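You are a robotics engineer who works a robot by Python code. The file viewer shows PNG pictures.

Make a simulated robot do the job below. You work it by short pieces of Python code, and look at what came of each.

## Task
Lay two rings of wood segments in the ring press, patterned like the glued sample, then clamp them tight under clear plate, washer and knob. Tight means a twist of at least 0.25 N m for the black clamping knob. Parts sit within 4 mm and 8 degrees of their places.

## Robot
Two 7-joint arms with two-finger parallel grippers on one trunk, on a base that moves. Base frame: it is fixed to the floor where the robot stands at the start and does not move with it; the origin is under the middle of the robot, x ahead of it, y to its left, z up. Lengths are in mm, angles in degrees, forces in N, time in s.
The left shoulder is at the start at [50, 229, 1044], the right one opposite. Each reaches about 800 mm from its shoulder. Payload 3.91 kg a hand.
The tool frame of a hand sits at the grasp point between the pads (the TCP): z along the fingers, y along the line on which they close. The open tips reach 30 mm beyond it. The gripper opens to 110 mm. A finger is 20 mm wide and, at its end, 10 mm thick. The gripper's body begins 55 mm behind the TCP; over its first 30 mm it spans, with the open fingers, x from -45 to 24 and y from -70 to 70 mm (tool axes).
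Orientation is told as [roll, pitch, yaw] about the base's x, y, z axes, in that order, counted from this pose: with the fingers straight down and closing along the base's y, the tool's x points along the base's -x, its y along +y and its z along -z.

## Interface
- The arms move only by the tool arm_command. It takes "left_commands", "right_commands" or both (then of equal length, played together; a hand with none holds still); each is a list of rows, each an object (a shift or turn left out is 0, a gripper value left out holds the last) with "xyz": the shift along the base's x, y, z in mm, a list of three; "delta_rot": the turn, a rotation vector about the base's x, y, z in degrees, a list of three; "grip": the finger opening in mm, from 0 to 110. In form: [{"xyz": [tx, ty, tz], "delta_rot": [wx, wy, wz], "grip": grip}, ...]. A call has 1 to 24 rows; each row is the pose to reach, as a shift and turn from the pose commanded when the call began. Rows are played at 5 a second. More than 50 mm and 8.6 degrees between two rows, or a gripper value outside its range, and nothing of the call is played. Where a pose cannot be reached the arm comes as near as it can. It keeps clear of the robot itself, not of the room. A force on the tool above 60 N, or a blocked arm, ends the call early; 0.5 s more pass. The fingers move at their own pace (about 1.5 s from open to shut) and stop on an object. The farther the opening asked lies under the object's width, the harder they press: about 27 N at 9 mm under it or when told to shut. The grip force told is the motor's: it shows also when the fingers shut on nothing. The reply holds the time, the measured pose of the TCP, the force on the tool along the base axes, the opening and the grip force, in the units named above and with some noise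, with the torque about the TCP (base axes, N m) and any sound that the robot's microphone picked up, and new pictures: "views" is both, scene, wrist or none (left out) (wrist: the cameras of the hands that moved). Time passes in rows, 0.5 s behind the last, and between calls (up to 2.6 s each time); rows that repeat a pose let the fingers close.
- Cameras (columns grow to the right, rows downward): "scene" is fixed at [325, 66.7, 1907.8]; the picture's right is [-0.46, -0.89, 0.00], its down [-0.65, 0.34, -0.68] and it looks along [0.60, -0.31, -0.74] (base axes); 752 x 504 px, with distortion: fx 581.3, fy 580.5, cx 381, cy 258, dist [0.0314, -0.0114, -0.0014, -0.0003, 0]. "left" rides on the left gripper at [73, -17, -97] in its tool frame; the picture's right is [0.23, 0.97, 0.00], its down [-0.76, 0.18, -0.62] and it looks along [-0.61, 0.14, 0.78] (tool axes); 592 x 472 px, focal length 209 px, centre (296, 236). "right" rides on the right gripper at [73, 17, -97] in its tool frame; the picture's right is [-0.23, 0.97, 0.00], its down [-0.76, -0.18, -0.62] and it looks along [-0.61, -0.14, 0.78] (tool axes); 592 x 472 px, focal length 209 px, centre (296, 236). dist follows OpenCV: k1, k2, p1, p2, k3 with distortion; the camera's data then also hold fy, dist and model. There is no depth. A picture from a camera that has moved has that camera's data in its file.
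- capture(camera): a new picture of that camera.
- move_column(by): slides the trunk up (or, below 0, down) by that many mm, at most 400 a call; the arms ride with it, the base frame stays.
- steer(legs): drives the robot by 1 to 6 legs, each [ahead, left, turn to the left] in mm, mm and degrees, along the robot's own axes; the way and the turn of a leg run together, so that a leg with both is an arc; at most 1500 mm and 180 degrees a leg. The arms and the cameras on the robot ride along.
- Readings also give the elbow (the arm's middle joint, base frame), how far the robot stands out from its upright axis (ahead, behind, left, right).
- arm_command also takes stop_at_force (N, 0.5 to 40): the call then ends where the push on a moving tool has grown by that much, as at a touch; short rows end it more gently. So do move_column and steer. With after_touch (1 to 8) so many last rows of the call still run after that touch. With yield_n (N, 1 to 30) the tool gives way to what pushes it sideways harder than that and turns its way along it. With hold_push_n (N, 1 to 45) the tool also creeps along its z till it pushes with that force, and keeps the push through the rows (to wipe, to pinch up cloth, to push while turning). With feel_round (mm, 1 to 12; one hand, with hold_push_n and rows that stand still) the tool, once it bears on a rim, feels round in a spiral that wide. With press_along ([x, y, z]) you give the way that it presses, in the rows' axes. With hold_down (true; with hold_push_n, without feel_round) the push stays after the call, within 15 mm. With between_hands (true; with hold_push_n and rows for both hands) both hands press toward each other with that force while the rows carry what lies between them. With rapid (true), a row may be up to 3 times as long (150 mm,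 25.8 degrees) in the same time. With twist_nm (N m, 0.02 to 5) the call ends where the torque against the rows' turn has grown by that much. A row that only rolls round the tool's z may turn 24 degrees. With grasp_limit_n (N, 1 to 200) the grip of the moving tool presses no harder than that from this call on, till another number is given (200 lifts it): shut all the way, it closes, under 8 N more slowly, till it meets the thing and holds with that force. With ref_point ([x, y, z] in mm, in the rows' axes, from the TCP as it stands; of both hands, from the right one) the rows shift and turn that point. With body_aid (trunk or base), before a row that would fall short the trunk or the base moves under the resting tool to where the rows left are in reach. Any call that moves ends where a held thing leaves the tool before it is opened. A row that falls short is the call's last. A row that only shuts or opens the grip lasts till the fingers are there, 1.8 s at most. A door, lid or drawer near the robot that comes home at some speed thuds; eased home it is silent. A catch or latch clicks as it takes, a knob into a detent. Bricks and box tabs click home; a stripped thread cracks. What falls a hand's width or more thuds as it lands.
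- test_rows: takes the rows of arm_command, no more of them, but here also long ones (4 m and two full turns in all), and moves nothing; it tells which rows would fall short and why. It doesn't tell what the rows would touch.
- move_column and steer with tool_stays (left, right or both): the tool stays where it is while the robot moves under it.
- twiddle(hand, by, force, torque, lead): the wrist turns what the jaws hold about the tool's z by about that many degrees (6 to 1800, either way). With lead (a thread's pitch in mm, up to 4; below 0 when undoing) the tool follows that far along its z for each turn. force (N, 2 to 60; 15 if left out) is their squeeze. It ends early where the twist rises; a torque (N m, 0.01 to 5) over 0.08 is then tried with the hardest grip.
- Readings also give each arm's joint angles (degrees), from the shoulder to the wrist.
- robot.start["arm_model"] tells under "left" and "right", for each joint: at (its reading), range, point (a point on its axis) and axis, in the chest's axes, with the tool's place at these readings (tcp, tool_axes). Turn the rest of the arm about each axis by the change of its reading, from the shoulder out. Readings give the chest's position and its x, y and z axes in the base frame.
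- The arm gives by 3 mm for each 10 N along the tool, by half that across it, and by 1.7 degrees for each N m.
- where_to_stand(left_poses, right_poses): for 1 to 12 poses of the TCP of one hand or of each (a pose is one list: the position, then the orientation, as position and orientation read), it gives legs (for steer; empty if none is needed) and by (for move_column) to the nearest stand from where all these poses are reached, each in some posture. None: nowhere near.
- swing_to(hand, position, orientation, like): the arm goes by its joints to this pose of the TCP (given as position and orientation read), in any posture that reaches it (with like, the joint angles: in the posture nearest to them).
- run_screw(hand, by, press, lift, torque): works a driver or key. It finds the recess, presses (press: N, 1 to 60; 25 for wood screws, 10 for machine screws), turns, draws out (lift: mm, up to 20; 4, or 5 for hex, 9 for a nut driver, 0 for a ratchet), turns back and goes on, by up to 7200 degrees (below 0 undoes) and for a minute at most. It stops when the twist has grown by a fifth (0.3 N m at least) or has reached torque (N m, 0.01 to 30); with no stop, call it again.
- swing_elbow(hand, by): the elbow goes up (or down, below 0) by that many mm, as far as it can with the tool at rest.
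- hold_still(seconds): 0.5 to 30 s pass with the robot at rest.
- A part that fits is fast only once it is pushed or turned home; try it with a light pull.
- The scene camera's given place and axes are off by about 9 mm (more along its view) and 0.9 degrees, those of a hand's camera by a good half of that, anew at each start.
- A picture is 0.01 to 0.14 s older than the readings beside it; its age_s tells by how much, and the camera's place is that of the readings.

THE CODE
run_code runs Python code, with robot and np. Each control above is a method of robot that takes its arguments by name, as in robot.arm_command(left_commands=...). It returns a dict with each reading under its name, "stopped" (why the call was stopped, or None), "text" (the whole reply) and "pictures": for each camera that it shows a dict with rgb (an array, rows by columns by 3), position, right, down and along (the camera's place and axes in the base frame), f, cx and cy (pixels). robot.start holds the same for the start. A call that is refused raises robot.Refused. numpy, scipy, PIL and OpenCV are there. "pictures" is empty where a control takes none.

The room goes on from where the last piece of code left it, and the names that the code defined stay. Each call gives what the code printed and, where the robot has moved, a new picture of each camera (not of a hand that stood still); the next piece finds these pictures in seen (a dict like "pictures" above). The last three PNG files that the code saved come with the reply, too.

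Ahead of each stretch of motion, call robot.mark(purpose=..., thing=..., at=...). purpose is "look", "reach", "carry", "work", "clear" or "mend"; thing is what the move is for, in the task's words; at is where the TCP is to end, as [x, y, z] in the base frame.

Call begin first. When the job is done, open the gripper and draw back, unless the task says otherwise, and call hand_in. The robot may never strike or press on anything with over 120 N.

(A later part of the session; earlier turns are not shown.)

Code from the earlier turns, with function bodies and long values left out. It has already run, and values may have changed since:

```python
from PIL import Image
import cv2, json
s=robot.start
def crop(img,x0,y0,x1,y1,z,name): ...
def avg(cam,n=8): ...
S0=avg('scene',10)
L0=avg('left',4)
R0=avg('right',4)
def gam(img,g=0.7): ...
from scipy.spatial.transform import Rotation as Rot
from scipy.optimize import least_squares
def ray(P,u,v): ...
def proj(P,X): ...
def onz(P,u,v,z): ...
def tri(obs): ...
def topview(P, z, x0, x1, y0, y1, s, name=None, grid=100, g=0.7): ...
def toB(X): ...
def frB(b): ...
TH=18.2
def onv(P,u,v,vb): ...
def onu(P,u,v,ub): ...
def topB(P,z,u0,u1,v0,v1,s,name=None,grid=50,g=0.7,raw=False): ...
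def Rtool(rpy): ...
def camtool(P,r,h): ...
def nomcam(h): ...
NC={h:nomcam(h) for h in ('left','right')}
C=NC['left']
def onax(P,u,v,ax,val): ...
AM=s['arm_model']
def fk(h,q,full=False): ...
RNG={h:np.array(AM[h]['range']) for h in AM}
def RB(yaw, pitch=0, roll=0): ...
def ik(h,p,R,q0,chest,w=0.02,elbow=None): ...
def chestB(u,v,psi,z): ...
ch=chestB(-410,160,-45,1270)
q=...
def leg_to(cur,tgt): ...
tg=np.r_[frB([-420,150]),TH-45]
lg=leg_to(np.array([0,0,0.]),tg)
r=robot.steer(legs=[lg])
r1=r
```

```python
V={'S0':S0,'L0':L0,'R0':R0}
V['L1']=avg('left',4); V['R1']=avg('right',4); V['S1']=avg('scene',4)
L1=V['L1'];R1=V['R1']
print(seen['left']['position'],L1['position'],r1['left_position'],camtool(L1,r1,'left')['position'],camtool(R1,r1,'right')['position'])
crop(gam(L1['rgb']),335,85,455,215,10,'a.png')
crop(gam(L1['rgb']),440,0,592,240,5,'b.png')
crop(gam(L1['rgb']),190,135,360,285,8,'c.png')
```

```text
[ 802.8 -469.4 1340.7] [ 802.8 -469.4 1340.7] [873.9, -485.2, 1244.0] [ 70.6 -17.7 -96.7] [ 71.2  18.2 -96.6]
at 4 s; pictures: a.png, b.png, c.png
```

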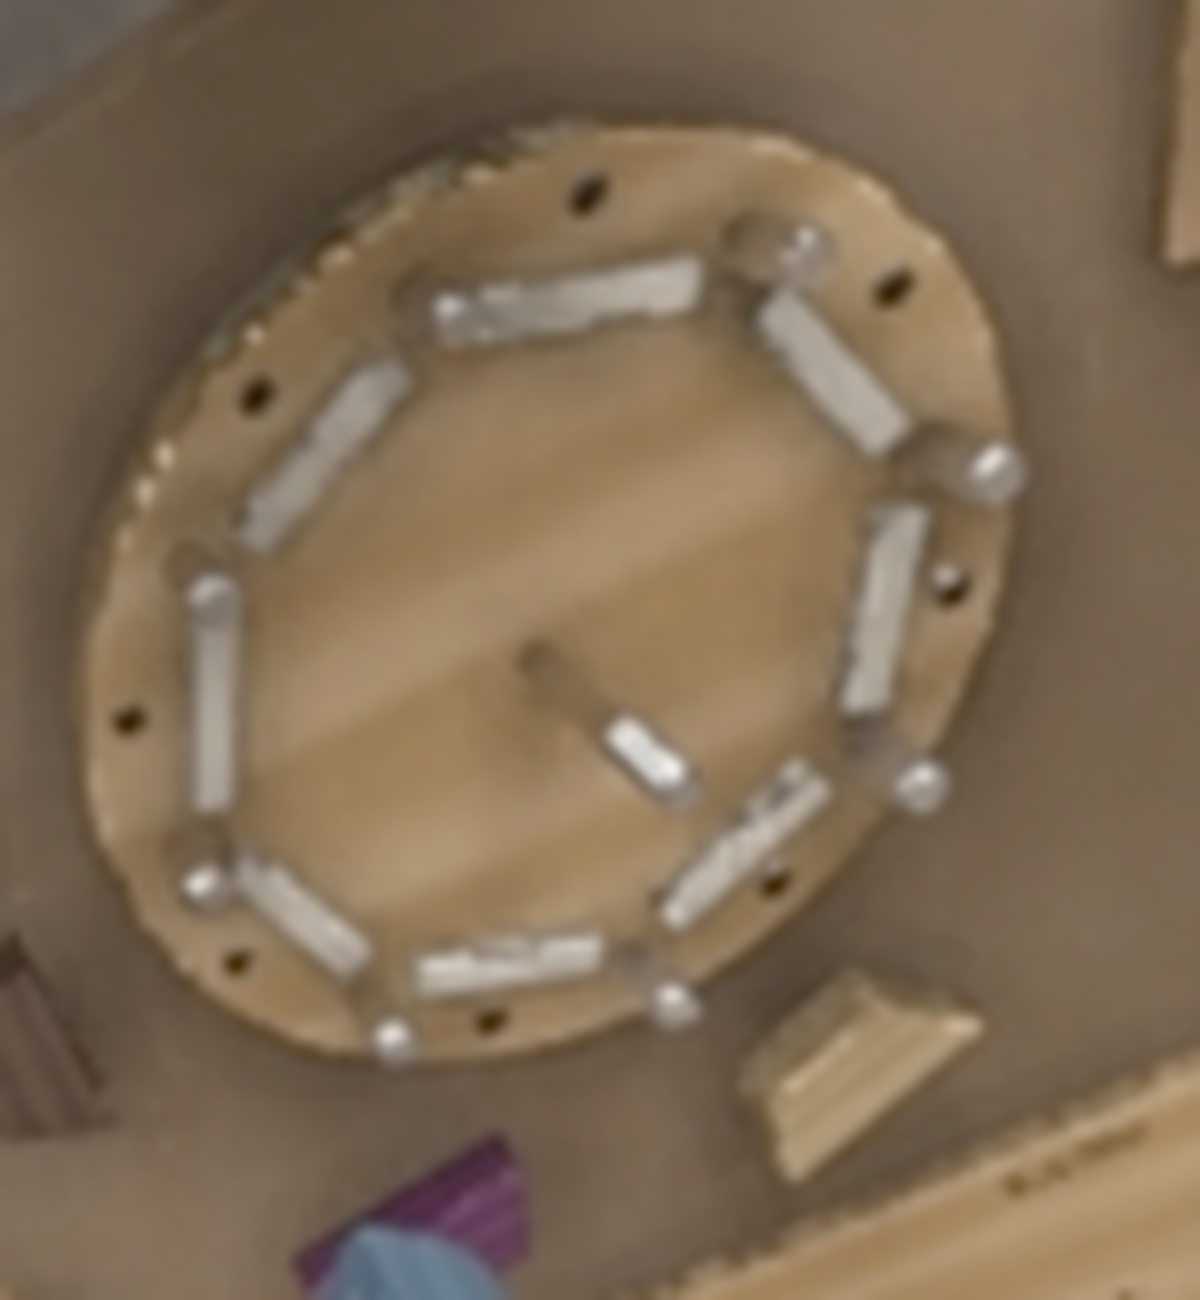

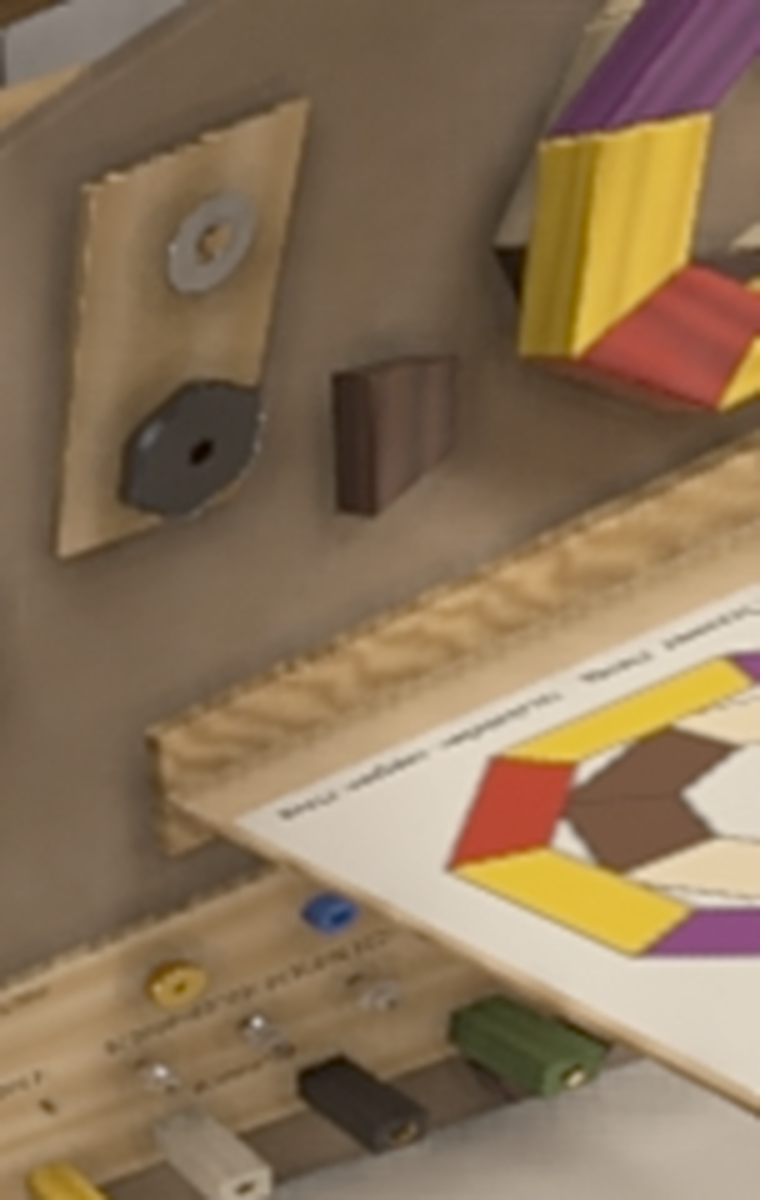

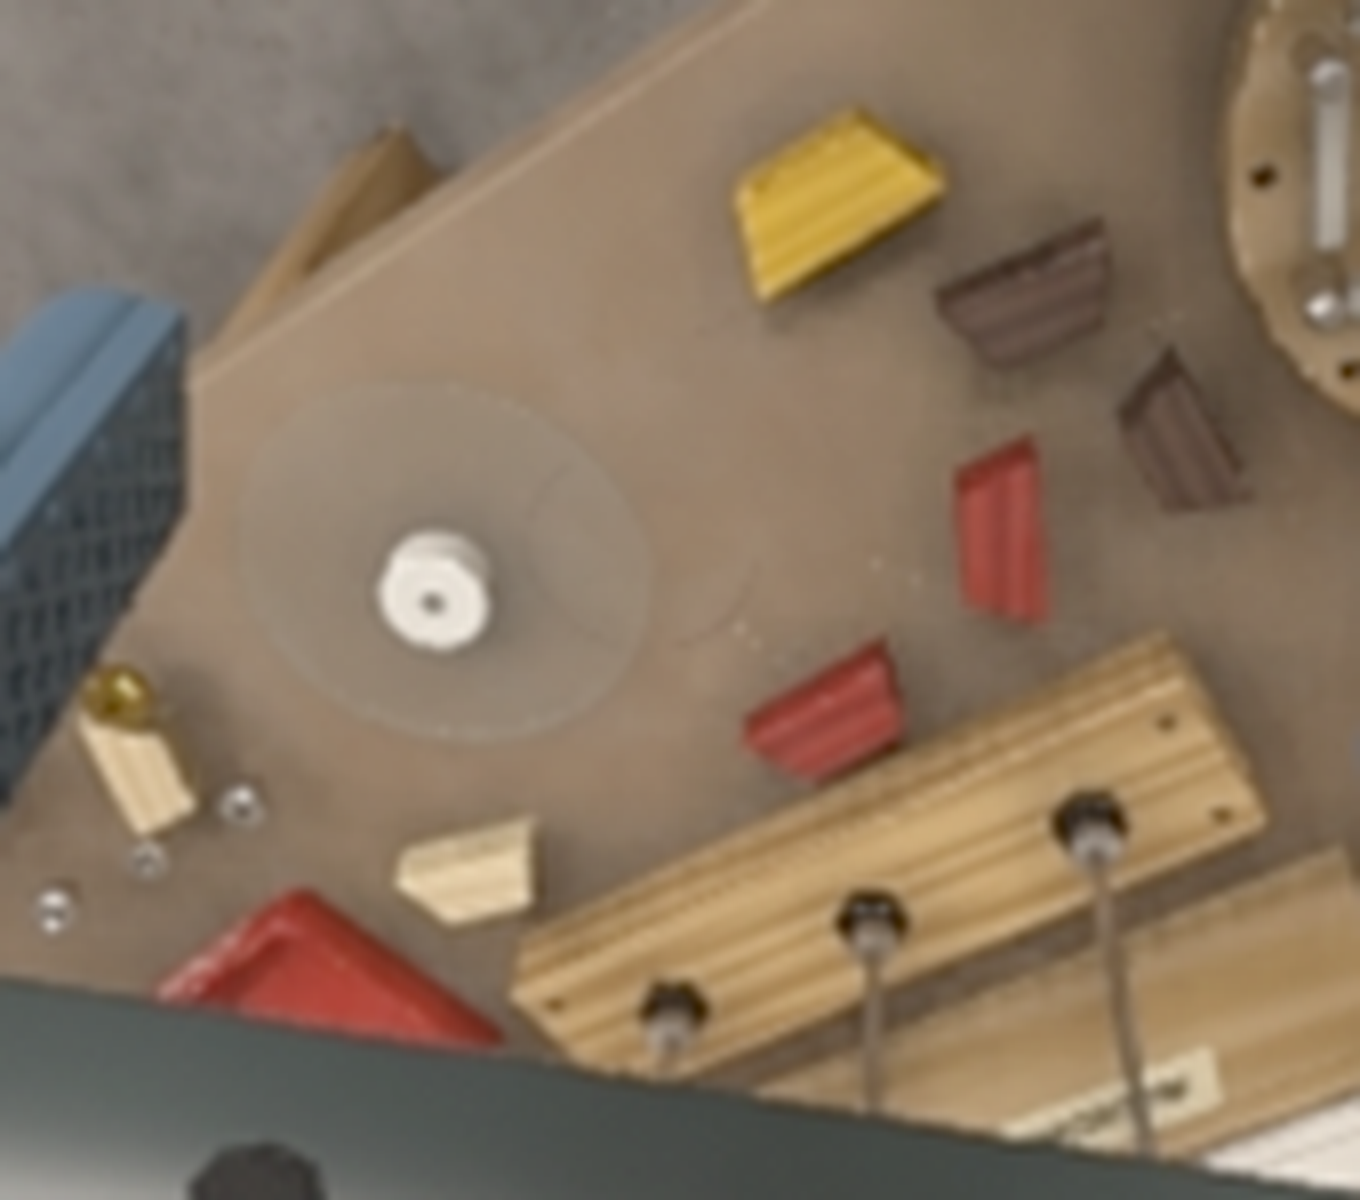

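```python
from scipy import ndimage as ndi
def gray(P):
    if 'g' not in P: P['g']=P['rgb'].astype(float).mean(2)
    return P['g']
def blob(P,u,v,r=3.0,search=2,ch=None):
    g=gray(P) if ch is None else P['rgb'][...,ch].astype(float)
    H,W=g.shape; m=int(np.ceil(r))+search+2
    i,j=int(v),int(u)
    if i-m<0 or j-m<0 or i+m>=H or j+m>=W: return None
    w=g[i-m:i+m+1,j-m:j+m+1]; yy,xx=np.mgrid[i-m:i+m+1,j-m:j+m+1]+0.5
    sm=ndi.gaussian_filter(w,max(0.6,r/3)); sm[np.hypot(xx-u,yy-v)>search+0.8]=1e9
    k=np.unravel_index(sm.argmin(),sm.shape); cu,cv_=xx[k],yy[k]
    for _ in range(4):
        d=np.hypot(xx-cu,yy-cv_); bg=np.median(w[(d>r*0.8)&(d<r+1)]); mn=w[d<r].min()
        wt=np.clip(bg-0.25*(bg-mn)-w,0,None)*(d<r)
        if wt.sum()<=0: return None
        cu,cv_=(wt*xx).sum()/wt.sum(),(wt*yy).sum()/wt.sum()
    return np.array([cu,cv_]),(bg-mn)/bg
OBS={}  # (view,name)->(uv,sigma)
def add(view,name,u,v,r=2.5,sig=0.2,raw=False):
    if raw: OBS[(view,name)]=(np.array([u,v]),sig); return
    b=blob(V[view],u,v,r)
    if b is None: print('miss',view,name); return
    OBS[(view,name)]=(b[0],sig)
# press screws: k counts from bench u, anticlockwise, at 22.5+45k
sc_s={0:(415,280),1:(215,441),2:(215,680),3:(432,853),4:(742,848),5:(938,663),6:(914,427),7:(699,272)}
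for k,(a,b) in sc_s.items(): add('S0','h%d'%k,350+a/10,270+b/10)
l1_s={0:(773,884),1:(949,592),2:(893,288),3:(588,193),4:(256,396),5:(128,720),6:(235,962),7:(490,1022)}
for k,(a,b) in l1_s.items(): add('L1','h%d'%k,335+a/10,85+b/10,sig=0.6 if k==1 else 0.2)
add('S0','knob',361.6,375.3);add('L1','knob',440+202/5,452/5)
add('S0','hub',520.1,249.75);add('L1','hub',190+433/8,135+602/8);add('L0','hub',49.7,275.7,sig=0.4)
add('S0','m1',310+450/4,150+416/4);add('L1','m1',190+1165/8,135+722/8)
add('S0','m2',310+396/4,150+380/4);add('L1','m2',190+1222/8,135+816/8)
add('S0','m3',310+707/4,150+212/4);add('L1','m3',190+556/8,135+1004/8,r=2,sig=0.3)
for nm in ['h%d'%k for k in range(8)]+['knob','hub','m1','m2','m3']:
    X,e=tri([(V[v],*OBS[(v,n)][0]) for (v,n) in OBS if n==nm]); print(nm,toB(X),e)
crop(gam(R1['rgb']),440,30,592,260,6,'a.png')
crop(gam(V['S1']['rgb']),470,70,610,240,7,'b.png')
crop(gam(V['S1']['rgb']),630,120,752,280,7,'c.png')
```

```text
h0 [ 49.2   6.9 967.1] [array([-2.4, -3.7]), array([-1.6, -4.8])]
h1 [ 45.9  56.2 939.5] [array([2. , 2.6]), array([1.5, 3.5])]
h2 [ 17.1  76.3 893.9] [array([5.4, 5.3]), array([3.9, 7.4])]
h3 [-15.4  46.8 837.1] [array([4.2, 3.5]), array([3. , 4.9])]
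h4 [-24.6 -22.9 796.1] [array([-3.1, -2.5]), array([-2. , -3.4])]
h5 [-12.6 -77.3 834. ] [array([ -9.9, -11.2]), array([ -6.1, -13.6])]
h6 [  1.  -76.  924.6] [array([ -9.8, -15.5]), array([ -5.8, -19.3])]
h7 [ 26.6 -43.4 969. ] [array([ -6.3, -11. ]), array([ -3.8, -14.1])]
knob [ -4.7 154.3 903.8] [array([-4.3, -4.9]), array([-2.6, -7.5])]
hub [ -33.5 -334.5  917.2] [array([-5.7, -4.2]), array([-1.6, -3.8]), array([-2.7, -1.6])]
m1 [ 113.6 -167.8  920.7] [array([-1.9, -4.2]), array([-1. , -4.4])]
m2 [ 155.5 -167.3  922.3] [array([-1.5, -4.4]), array([-0.6, -4.3])]
m3 [  79.9 -362.7  972.1] [array([-0.5, -3.2]), array([ 0.1, -3.2])]
at 4 s; pictures: a.png, b.png, c.png
```

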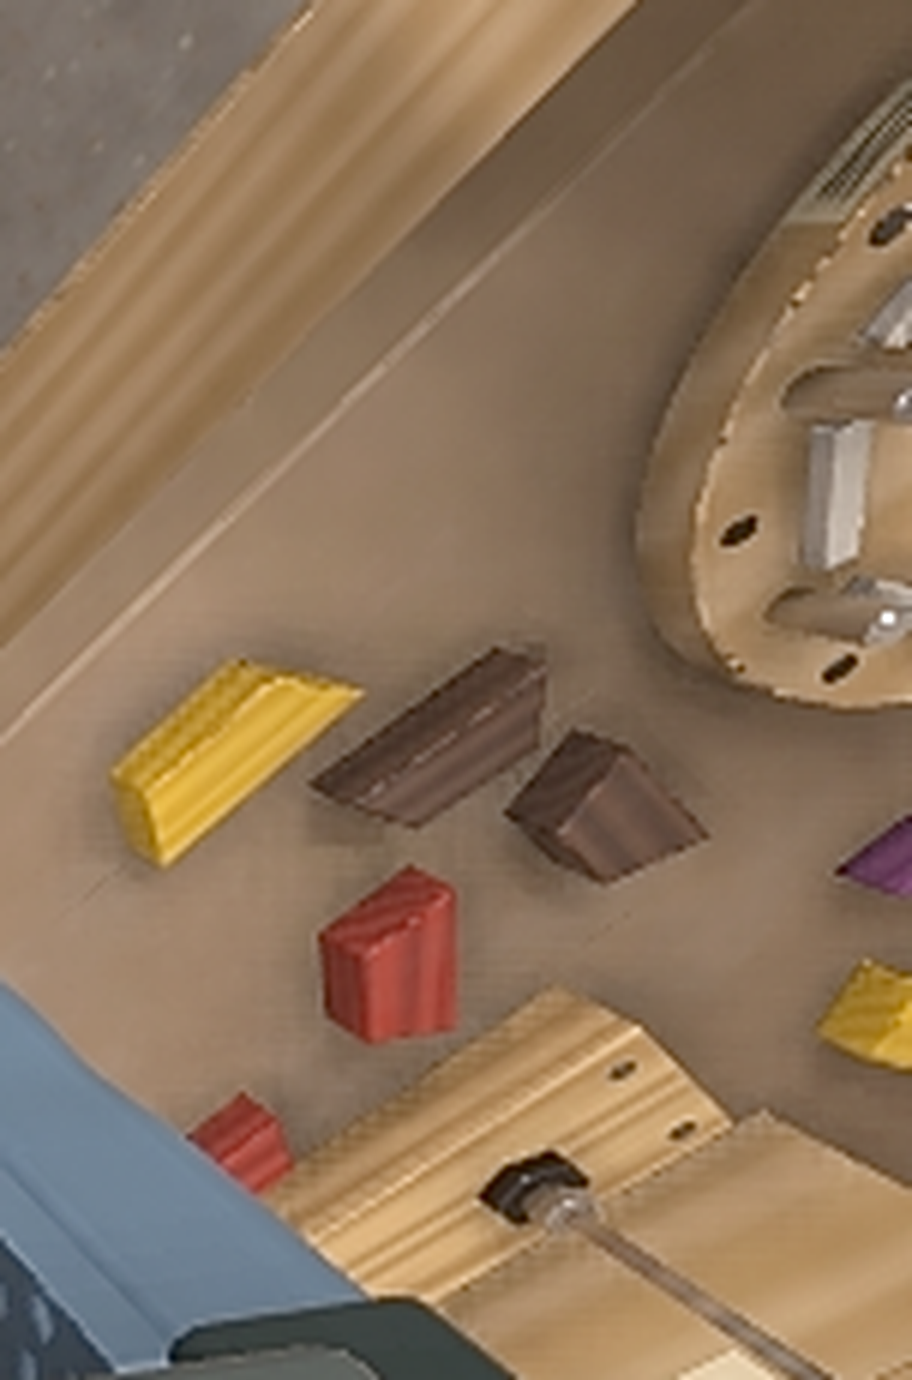

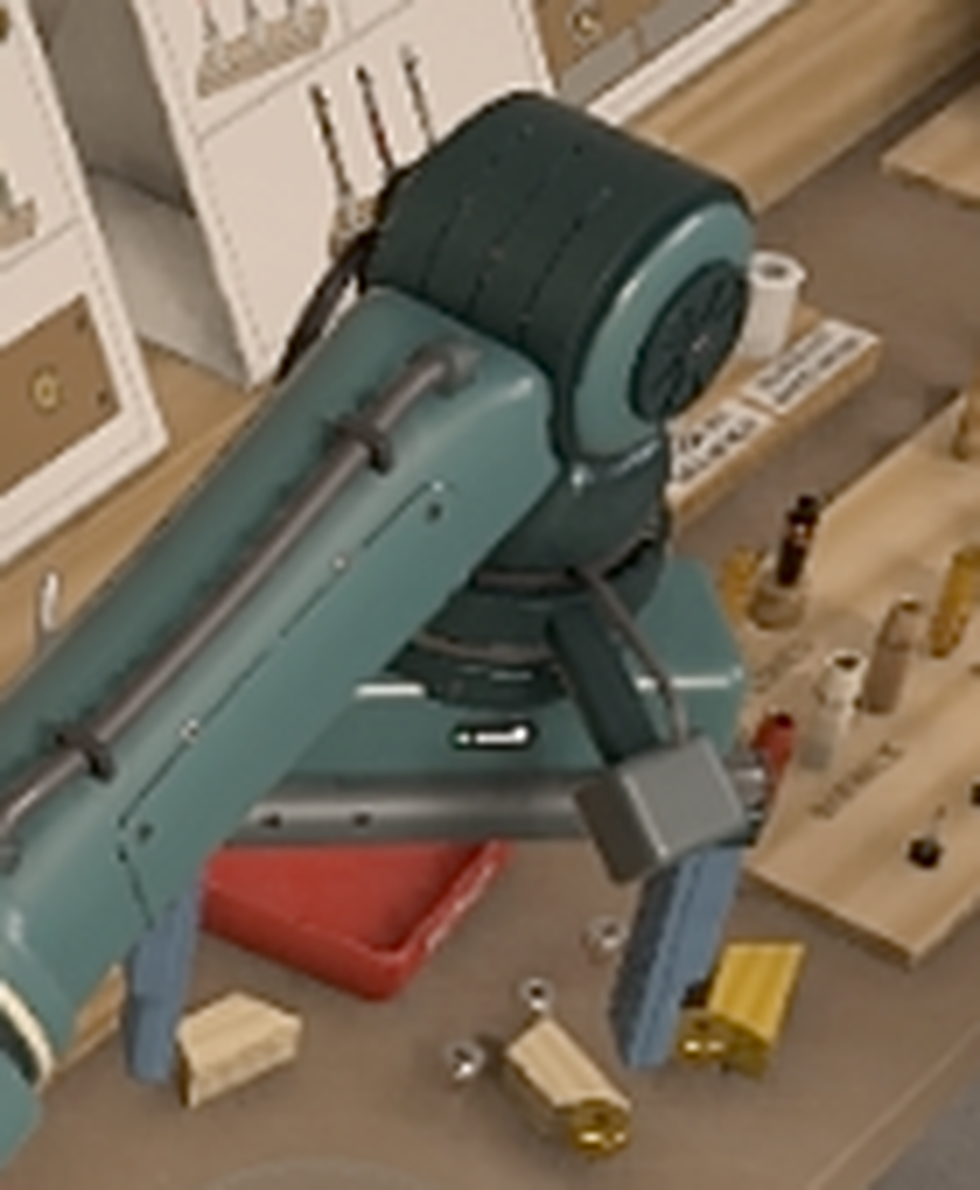

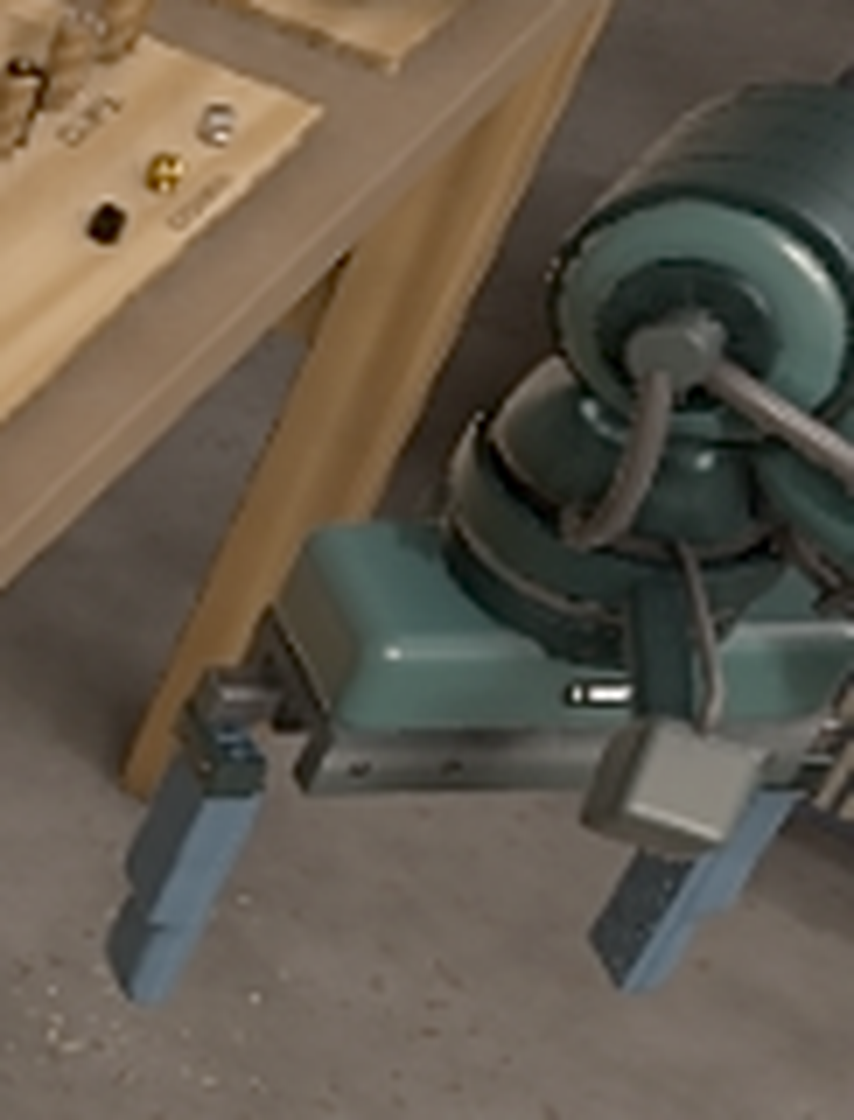

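```python
for k,(a,b) in sc_s.items(): add('S0','h%d'%((k-1)%8),350+a/10,270+b/10)
for nm,(a,b) in {'h4':(888,228),'h5':(738,530),'h6':(840,670),'m1':(622,1071),'m2':(683,1132)}.items(): add('R1',nm,440+a/6,30+b/6,r=3.2,sig=0.3)
CAMOF=lambda v:{'S':'scene','L':'left','R':'right'}[v[0]]
def Rc(P): 
    M=np.c_[P['right'],P['down'],P['along']]; U,_,Vt=np.linalg.svd(M); return U@Vt
def setpose(P,pos,R):
    Q=dict(P); Q['position']=pos; Q['right'],Q['down'],Q['along']=R[:,0],R[:,1],R[:,2]; return Q
def rv(x): return Rot.from_rotvec(np.radians(x)).as_matrix()
def corr(P,m,n=None):
    # m: mount offset in camera axes (mm, deg); n: per-view error (base axes)
    R=Rc(P); pos=P['position']+R@m[:3]; R=R@rv(m[3:6])
    if n is not None: pos=pos+n[:3]; R=rv(n[3:6])@R
    return setpose(P,pos,R)
MT={c:np.zeros(6) for c in ('scene','left','right')}; NV={}; PT={}
PR=np.r_[frB([-5,9]),912,TH,80.]   # press x,y,ztop,angle,screw radius
def hpt(PR,k): a=np.radians(PR[3]+22.5+45*k); return np.r_[PR[:2]+PR[4]*np.array([np.cos(a),np.sin(a)]),PR[2]]
for nm,b in {'knob':(-20,165,920),'hub':(-50,-335,925),'m1':(110,-167,922),'m2':(155,-167,922),'m3':(110,-410,922)}.items(): PT[nm]=frB(b)
FING={}  # cam -> list of (tool point, uv, sigma)
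def tool_cam(h,m): return corr(NC[h],m)
def BA(verbose=True,sn=(1.0,0.08)):
    global PR
    views=sorted({v for v,n in OBS if v[0]!='S'}); names=sorted({n for v,n in OBS if n[0]!='h' or n=='hub'})
    x0=np.r_[MT['scene'],MT['left'],MT['right'],PR,np.concatenate([NV.get(v,np.zeros(6)) for v in views]),np.concatenate([PT[n] for n in names])]
    byv={}
    for (v,n),(uv,sg) in OBS.items(): byv.setdefault(v,[]).append((n,uv,sg))
    def un(x):
        m={'scene':x[:6],'left':x[6:12],'right':x[12:18]}; pr=x[18:23]
        nv={v:x[23+6*i:29+6*i] for i,v in enumerate(views)}; o=23+6*len(views)
        return m,pr,nv,{n:x[o+3*i:o+3*i+3] for i,n in enumerate(names)}
    def f(x,det=False):
        m,pr,nv,pt=un(x); out=[m['scene']/np.r_[7,7,11,.6,.6,.6],m['left']/np.r_[3.5,3.5,5,.35,.35,.35],m['right']/np.r_[3.5,3.5,5,.35,.35,.35]]; D={}
        for v in views: out.append(nv[v]/np.r_[[sn[0]]*3,[sn[1]]*3])
        for v,L in byv.items():
            P=corr(V[v],m[CAMOF(v)],nv.get(v))
            X=np.array([pt[n] if n in pt else hpt(pr,int(n[1])) for n,_,_ in L])
            e=proj(P,X)-np.array([uv for _,uv,_ in L]); D[v]=dict(zip([n for n,_,_ in L],e.round(1).tolist()))
            out.append((e/np.array([sg for _,_,sg in L])[:,None]).ravel())
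        for h,L in FING.items():
            e=proj(tool_cam(h,m[h]),np.array([p for p,_,_ in L]))-np.array([uv for _,uv,_ in L]); D['F'+h]=e.round(1).tolist()
            out.append((e/np.array([sg for _,_,sg in L])[:,None]).ravel())
        return D if det else np.concatenate(out)
    sol=least_squares(f,x0,loss='soft_l1',f_scale=2.0,x_scale='jac')
    m,PR,nv,pt=un(sol.x); MT.update(m); NV.update(nv); PT.update(pt)
    sd=np.sqrt(np.diag(np.linalg.pinv(sol.jac.T@sol.jac)))
    if verbose:
        with np.printoptions(precision=2):
            for i,c in enumerate(MT): print(c,MT[c],'+-',sd[6*i:6*i+6])
            print('press',PR,toB(PR[:3]),'+-',sd[18:23],'cost',round(sol.cost,1))
            if verbose>1:
                for n in names: print(n,toB(PT[n]))
                for v in views: print(v,NV[v])
                for v,d in f(sol.x,True).items(): print(v,d)
def cam(v): return corr(V[v],MT[CAMOF(v)],NV.get(v))
BA(2)
crop(gam(R0['rgb']),190,195,240,245,16,'a.png')
crop(gam(R0['rgb']),370,160,430,220,16,'b.png')
```

```text
miss R1 h4
scene [-1.8  -4.41 13.29  0.7  -0.69  0.64] +- [5.43 4.62 9.99 0.2  0.24 0.21]
left [ 0.69  0.25 -5.64 -0.23  0.25  0.04] +- [2.81 2.81 4.19 0.23 0.2  0.18]
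right [-0.01 -1.52  2.63  0.22 -0.3  -0.04] +- [2.93 3.05 4.06 0.29 0.29 0.28]
press [ 972.97 -314.34  904.47   18.03   81.48] [ 28.96  -1.46 904.47] +- [4.52 3.95 6.09 0.22 0.88] cost 9.3
hub [ -19.74 -340.15  913.81]
knob [  5.55 156.35 917.34]
m1 [ 134.18 -169.6   918.33]
m2 [ 178.18 -169.94  918.35]
m3 [ 129.84 -407.27  924.93]
L0 [-0.16 -0.01 -0.24  0.02  0.03 -0.01]
L1 [ 0.05  0.02  0.42 -0.02 -0.03  0.02]
R1 [-0.02  0.02 -0.16 -0.    0.02 -0.01]
S0 {'h0': [-0.0, -0.1], 'h1': [0.1, -0.0], 'h2': [0.1, 0.0], 'h3': [-0.1, 0.1], 'h4': [0.1, 0.1], 'h5': [0.0, -0.0], 'h6': [-0.0, 0.1], 'h7': [0.0, -0.1], 'knob': [-0.0, -0.0], 'hub': [-0.1, -0.1], 'm1': [0.1, 0.0], 'm2': [-0.0, -0.1], 'm3': [0.0, 0.1]}
L1 {'h0': [-0.1, -0.0], 'h1': [-0.1, -0.1], 'h2': [-0.0, -0.1], 'h3': [0.0, -0.0], 'h4': [0.0, 0.1], 'h5': [0.0, 0.0], 'h6': [0.0, -0.0], 'h7': [0.1, 0.2], 'knob': [-0.0, -0.0], 'hub': [-0.1, -0.1], 'm1': [0.1, 0.1], 'm2': [-0.0, -0.1], 'm3': [0.0, 0.3]}
L0 {'hub': [0.0, -0.1]}
R1 {'h5': [0.1, 0.0], 'h6': [-0.1, 0.0], 'm1': [-0.0, -0.1], 'm2': [0.0, 0.0]}
at 4 s; pictures: a.png, b.png
```

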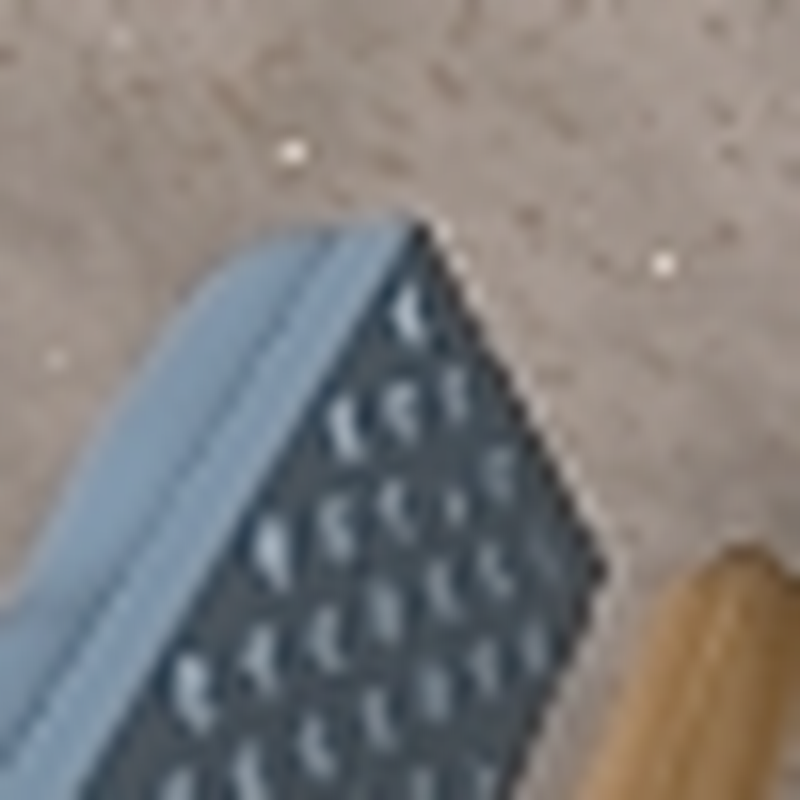

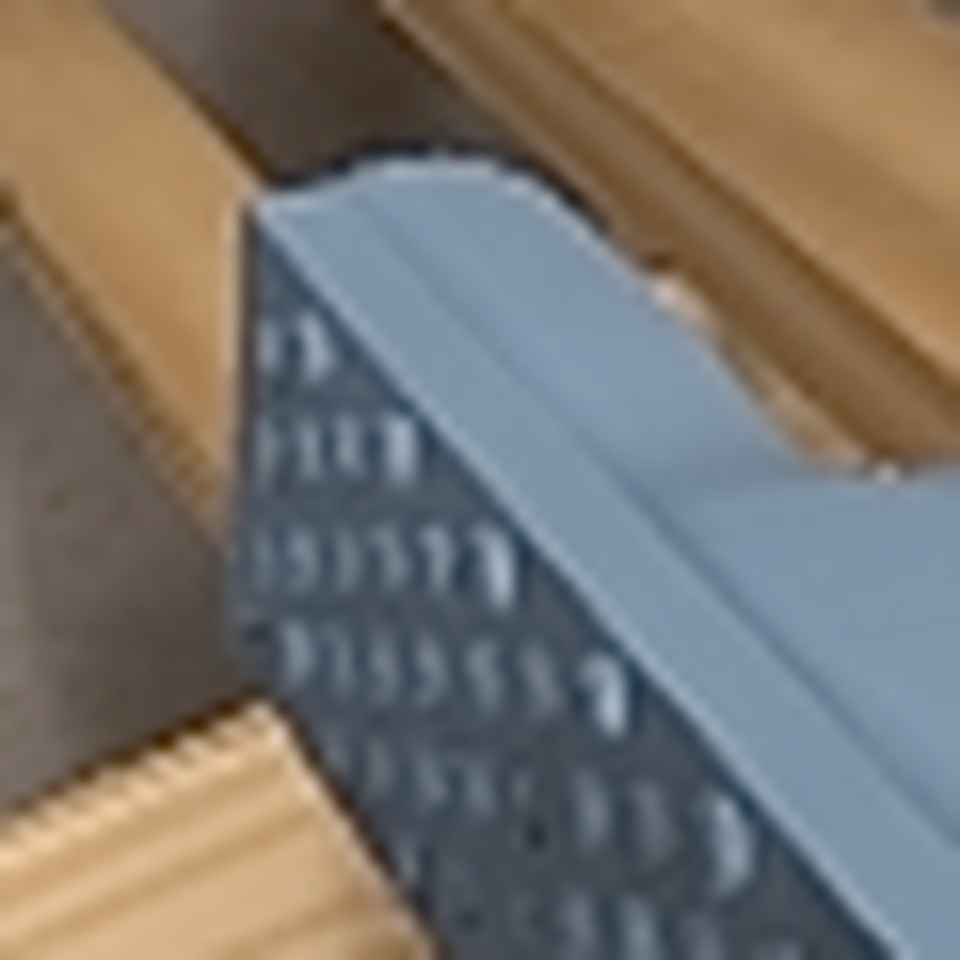

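```python
def setfing(w=9.2,zt=30.):
    FING['left']=[((w,-55,zt),(213.1,173.9),0.7),((-w,-55,zt),(213.6,198.3),0.9),((w,55,zt),(371.4,208.1),0.7),((-w,55,zt),(360.3,227.6),0.7)]
    FING['right']=[((w,-55.2,zt),(216.3,208.6),0.7),((-w,-55.2,zt),(228.0,230.6),0.7),((w,55.2,zt),(385.4,172.7),0.7),((-w,55.2,zt),(384.3,198.8),0.9)]
setfing(); BA(2)
T22=np.tan(np.radians(22.5))
def segverts(x,y,z0,a,dim):
    # a: base heading of the outward normal (long face); centre = middle of the width; z0 = bottom
    Lo,W,H=dim; n=np.array([np.cos(np.radians(a)),np.sin(np.radians(a))]); t=np.array([-n[1],n[0]]); Li=Lo-2*W*T22
    q=np.array([n*W/2-t*Lo/2,n*W/2+t*Lo/2,-n*W/2+t*Li/2,-n*W/2-t*Li/2])+[x,y]
    return np.r_[np.c_[q,np.full(4,z0)],np.c_[q,np.full(4,z0+H)]]
FACES=[(4,5,6,7),(0,1,5,4),(1,2,6,5),(2,3,7,6),(3,0,4,7),(3,2,1,0)]
def visedges(Vx,o):
    vis=[]
    for f in FACES:
        n=np.cross(Vx[f[1]]-Vx[f[0]],Vx[f[2]]-Vx[f[1]]); n/=np.linalg.norm(n); d=o-Vx[list(f)].mean(0); vis.append(n@d/np.linalg.norm(d))
    E={}
    for f,c in zip(FACES,vis):
        for i in range(4): E.setdefault(tuple(sorted((f[i],f[(i+1)%4]))),[]).append(c)
    return [(e,min(c)<0.03) for e,c in E.items() if max(c)>0.03]
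def lab(P):
    if 'lab' not in P:
        x=(P['rgb']/255.).astype(np.float32)
        L=cv2.cvtColor(x,cv2.COLOR_RGB2Lab); L[...,1:]*=1.5; P['lab']=L
    return P['lab']
def samp(img,uv):
    sh=uv.shape[:-1]; m=(uv.reshape(1,-1,2)-0.5).astype(np.float32)
    n=m.shape[1]; pad=(-n)%1000; m=np.concatenate([m,np.zeros((1,pad,2),np.float32)],1).reshape(-1,1000,2)
    o=cv2.remap(img,m[...,0],m[...,1],cv2.INTER_CUBIC,borderMode=cv2.BORDER_REPLICATE)
    return o.reshape(n+pad,-1)[:n].reshape(*sh,-1)
def handmask(P,uv):
    # True where the own hand hides the picture
    if 'hand' not in P: return np.zeros(len(uv),bool)
    if 'hm' not in P:
        rgb=P['rgb'].astype(int); H,W=rgb.shape[:2]
        m=((rgb[...,2]>rgb[...,0]+8)&(rgb[...,1]>rgb[...,0]+3)).astype(np.uint8)
        m=cv2.morphologyEx(m,cv2.MORPH_OPEN,np.ones((2,2),np.uint8))
        poly={'left':[(60,288),(108,235),(126,246),(448,293),(484,350),(560,472),(0,472),(0,385)],'right':[(75,375),(118,305),(135,297),(505,243),(540,268),(577,325),(592,360),(592,472),(10,472)]}[P['hand']]
        cv2.fillPoly(m,[np.array(poly,np.int32)],1); P['hm']=cv2.dilate(m,np.ones((5,5),np.uint8))>0
    i=np.clip(uv[:,1].astype(int),0,P['hm'].shape[0]-1); j=np.clip(uv[:,0].astype(int),0,P['hm'].shape[1]-1)
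    return P['hm'][i,j]
for v in V:
    if v[0]!='S': V[v]['hand']=CAMOF(v)
def occluded(o,X,solids):
    hid=np.zeros(len(X),bool)
    for Vx in solids:
        t0=np.zeros(len(X)); t1=np.full(len(X),1.)-1.0/np.linalg.norm(X-o,axis=1); D=X-o
        for f in FACES:
            n=np.cross(Vx[f[1]]-Vx[f[0]],Vx[f[2]]-Vx[f[1]]); n/=np.linalg.norm(n)
            num=(Vx[f[0]]-o)@n+0.4; den=D@n
            with np.errstate(all='ignore'): t=num/den
            t0=np.where(den<0,np.maximum(t0,t),t0); t1=np.where(den>0,np.minimum(t1,t),t1)
        hid|=t0<t1
    return hid
def edgepts(P,Vx,solids=(),step=1.5,skip=()):
    out=[]
    for (i,j),sil in visedges(Vx,P['position']):
        if (i,j) in skip: continue
        a,b=proj(P,Vx[[i,j]]); L=np.linalg.norm(b-a)
        if L<4: continue
        n=max(2,int(L/step)); m=min(0.3,1.5/L+0.04); ts=np.linspace(m,1-m,n); X=Vx[i]+ts[:,None]*(Vx[j]-Vx[i]); uv=proj(P,X)
        H,W=P['rgb'].shape[:2]
        ok=(uv[:,0]>4)&(uv[:,0]<W-4)&(uv[:,1]>4)&(uv[:,1]<H-4)&~handmask(P,uv)&~occluded(P['position'],X,solids)
        if ok.sum()>=2: out.append((i,j,ts[ok],np.array([-(b-a)[1],(b-a)[0]])/L,sil))
    return out
def measure(P,Vx,rng,solids=(),skip=(),grp=6):
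    M=[]; ds=np.arange(-rng-0.75,rng+0.76,0.25)
    for i,j,ts,n,sil in edgepts(P,Vx,solids,skip=skip):
        for tt in np.array_split(ts,max(1,len(ts)//grp)):
            uv=proj(P,Vx[i]+tt[:,None]*(Vx[j]-Vx[i]))
            pr=samp(lab(P),uv[:,None,:]+ds[None,:,None]*n).mean(0)
            g=np.linalg.norm(pr[4:]-pr[:-4],axis=1); d=ds[2:-2]
            sc=g*np.exp(-0.5*(d/(rng*0.9))**2); pk=[k for k in range(1,len(g)-1) if g[k]>=g[k-1] and g[k]>=g[k+1]]
            if not pk: continue
            k=max(pk,key=lambda k:sc[k]); den=g[k-1]-2*g[k]+g[k+1]; off=d[k]+(0.25*0.5*(g[k-1]-g[k+1])/den if den<0 else 0)
            w=np.sqrt(len(tt)/grp)*min(1,g[k]/5)*(1 if sil else 0.6)
            t=tt.mean(); M.append((i,j,t,n,proj(P,Vx[i]+t*(Vx[j]-Vx[i]))[0]+off*n,w))
    return M
def fitmodel(views,vf,x0,prior=None,rngs=(4,3,2,1.5,1.5),solids=(),skip=()):
    x=np.array(x0,float)
    for rg in rngs:
        Ms=[(P,measure(P,vf(x),rg,solids,skip)) for P in views]; Ms=[(P,M) for P,M in Ms if M]
        if not Ms: return x,None,None
        A=[(P,np.array([m[0] for m in M]),np.array([m[1] for m in M]),np.array([m[2] for m in M]),np.array([m[3] for m in M]),np.array([m[4] for m in M]),np.array([m[5] for m in M])) for P,M in Ms]
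        def f(x):
            Vx=vf(x); o=[((proj(P,Vx[I]+t[:,None]*(Vx[J]-Vx[I]))-uv)*n).sum(1)*w/0.3 for P,I,J,t,n,uv,w in A]
            if prior is not None: o.append((x-x0)/np.array(prior,float))
            return np.concatenate(o)
        sol=least_squares(f,x,loss='cauchy',f_scale=max(1.0,rg*0.8)); x=sol.x
    sd=np.sqrt(np.diag(np.linalg.pinv(sol.jac.T@sol.jac)))
    return x,sd,(len(sol.fun),round(float(np.median(np.abs(sol.fun)))*0.3,2))
def score(P,Vx,solids=()):
    tot=0;N=0
    for i,j,ts,n,sil in edgepts(P,Vx,solids,step=2.5):
        uv=proj(P,Vx[i]+ts[:,None]*(Vx[j]-Vx[i])); d=samp(lab(P),uv+n*1.2)-samp(lab(P),uv-n*1.2)
        tot+=np.sqrt(np.linalg.norm(d.mean(0)))*len(ts)*(1 if sil else 0.5)
    return tot
def overlay(P,Vs,z=6,pad=14,pts=None,size=None,g=0.7,box=None):
    uv=np.concatenate([proj(P,Vx) for Vx in Vs]) if len(Vs) else proj(P,pts); H,W=P['rgb'].shape[:2]
    x0,y0=np.maximum(0,uv.min(0)-pad).astype(int); x1,y1=np.minimum([W,H],uv.max(0)+pad).astype(int)
    if box: x0,y0,x1,y1=box
    if x1<=x0+2 or y1<=y0+2: return np.zeros((50,50,3),np.uint8)
    if size: z=size/max(x1-x0,y1-y0)
    im=cv2.resize(gam(P['rgb'][y0:y1,x0:x1],g),None,fx=z,fy=z,interpolation=cv2.INTER_CUBIC)
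    T=lambda p:tuple(int(round(c*16)) for c in (p-[x0,y0])*z-0.5)
    for Vx in Vs:
        q=proj(P,Vx)
        for (i,j),sil in visedges(Vx,P['position']): cv2.line(im,T(q[i]),T(q[j]),(0,255,255),1,cv2.LINE_AA,4)
    if pts is not None:
        for p in proj(P,pts): cv2.circle(im,T(p),40,(0,255,0),1,cv2.LINE_AA,4)
    return im
def sheet(ims,name,cols=4):
    h=max(i.shape[0] for i in ims); w=max(i.shape[1] for i in ims); rows=(len(ims)+cols-1)//cols
    S=np.zeros((rows*h,min(cols,len(ims))*w,3),np.uint8)
    for k,i in enumerate(ims): S[k//cols*h:k//cols*h+i.shape[0],k%cols*w:k%cols*w+i.shape[1]]=i
    Image.fromarray(S).save(name)
topB(cam('S0'),PR[2]+2,-130,470,-160,470,2.2,'a.png');topB(cam('S0'),PR[2]+2,-130,370,-730,-90,2.2,'b.png');
```

```text
scene [-3.89 -5.08 12.25  0.72 -0.7   0.65] +- [4.97 4.24 8.43 0.19 0.22 0.19]
left [ 0.95  1.77 -1.76 -0.25  0.23  0.05] +- [0.61 0.63 0.67 0.21 0.19 0.14]
right [-1.35  1.27  7.12  0.32 -0.22 -0.03] +- [0.61 0.71 0.6  0.27 0.2  0.16]
press [ 978.   -314.45  900.11   18.03   81.95] [ 33.71  -3.13 900.11] +- [2.36 2.41 3.54 0.18 0.73] cost 11.8
hub [ -15.5  -343.38  910.08]
knob [ 10.2  155.57 912.97]
m1 [ 139.65 -172.34  913.96]
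m2 [ 183.88 -172.67  914.06]
m3 [ 135.36 -411.57  920.5 ]
L0 [-0.3  -0.09 -0.35  0.02  0.04 -0.03]
L1 [ 0.2  -0.15  0.53 -0.03 -0.04  0.02]
R1 [-0.05  0.23 -0.17  0.01  0.02  0.  ]
S0 {'h0': [-0.0, -0.1], 'h1': [0.1, -0.0], 'h2': [0.1, 0.0], 'h3': [-0.1, 0.0], 'h4': [0.1, 0.1], 'h5': [0.0, -0.0], 'h6': [0.0, 0.1], 'h7': [0.0, -0.0], 'knob': [-0.0, -0.1], 'hub': [-0.1, -0.2], 'm1': [0.1, 0.0], 'm2': [-0.0, -0.1], 'm3': [0.0, 0.1]}
L1 {'h0': [-0.1, -0.0], 'h1': [-0.1, -0.1], 'h2': [0.0, -0.1], 'h3': [0.0, -0.0], 'h4': [0.0, 0.1], 'h5': [0.0, 0.1], 'h6': [0.0, -0.0], 'h7': [0.1, 0.2], 'knob': [-0.0, -0.1], 'hub': [-0.0, -0.1], 'm1': [0.0, 0.1], 'm2': [-0.0, -0.1], 'm3': [0.0, 0.3]}
L0 {'hub': [-0.0, -0.2]}
R1 {'h5': [0.2, 0.0], 'h6': [-0.1, 0.0], 'm1': [-0.0, -0.2], 'm2': [0.0, 0.0]}
Fleft [[0.1, 0.0], [-0.1, 0.5], [-0.2, -0.5], [0.2, 0.1]]
Fright [[0.0, 0.3], [-0.1, -0.5], [-0.1, -0.0], [0.2, 0.5]]
at 4 s; pictures: a.png, b.png
```

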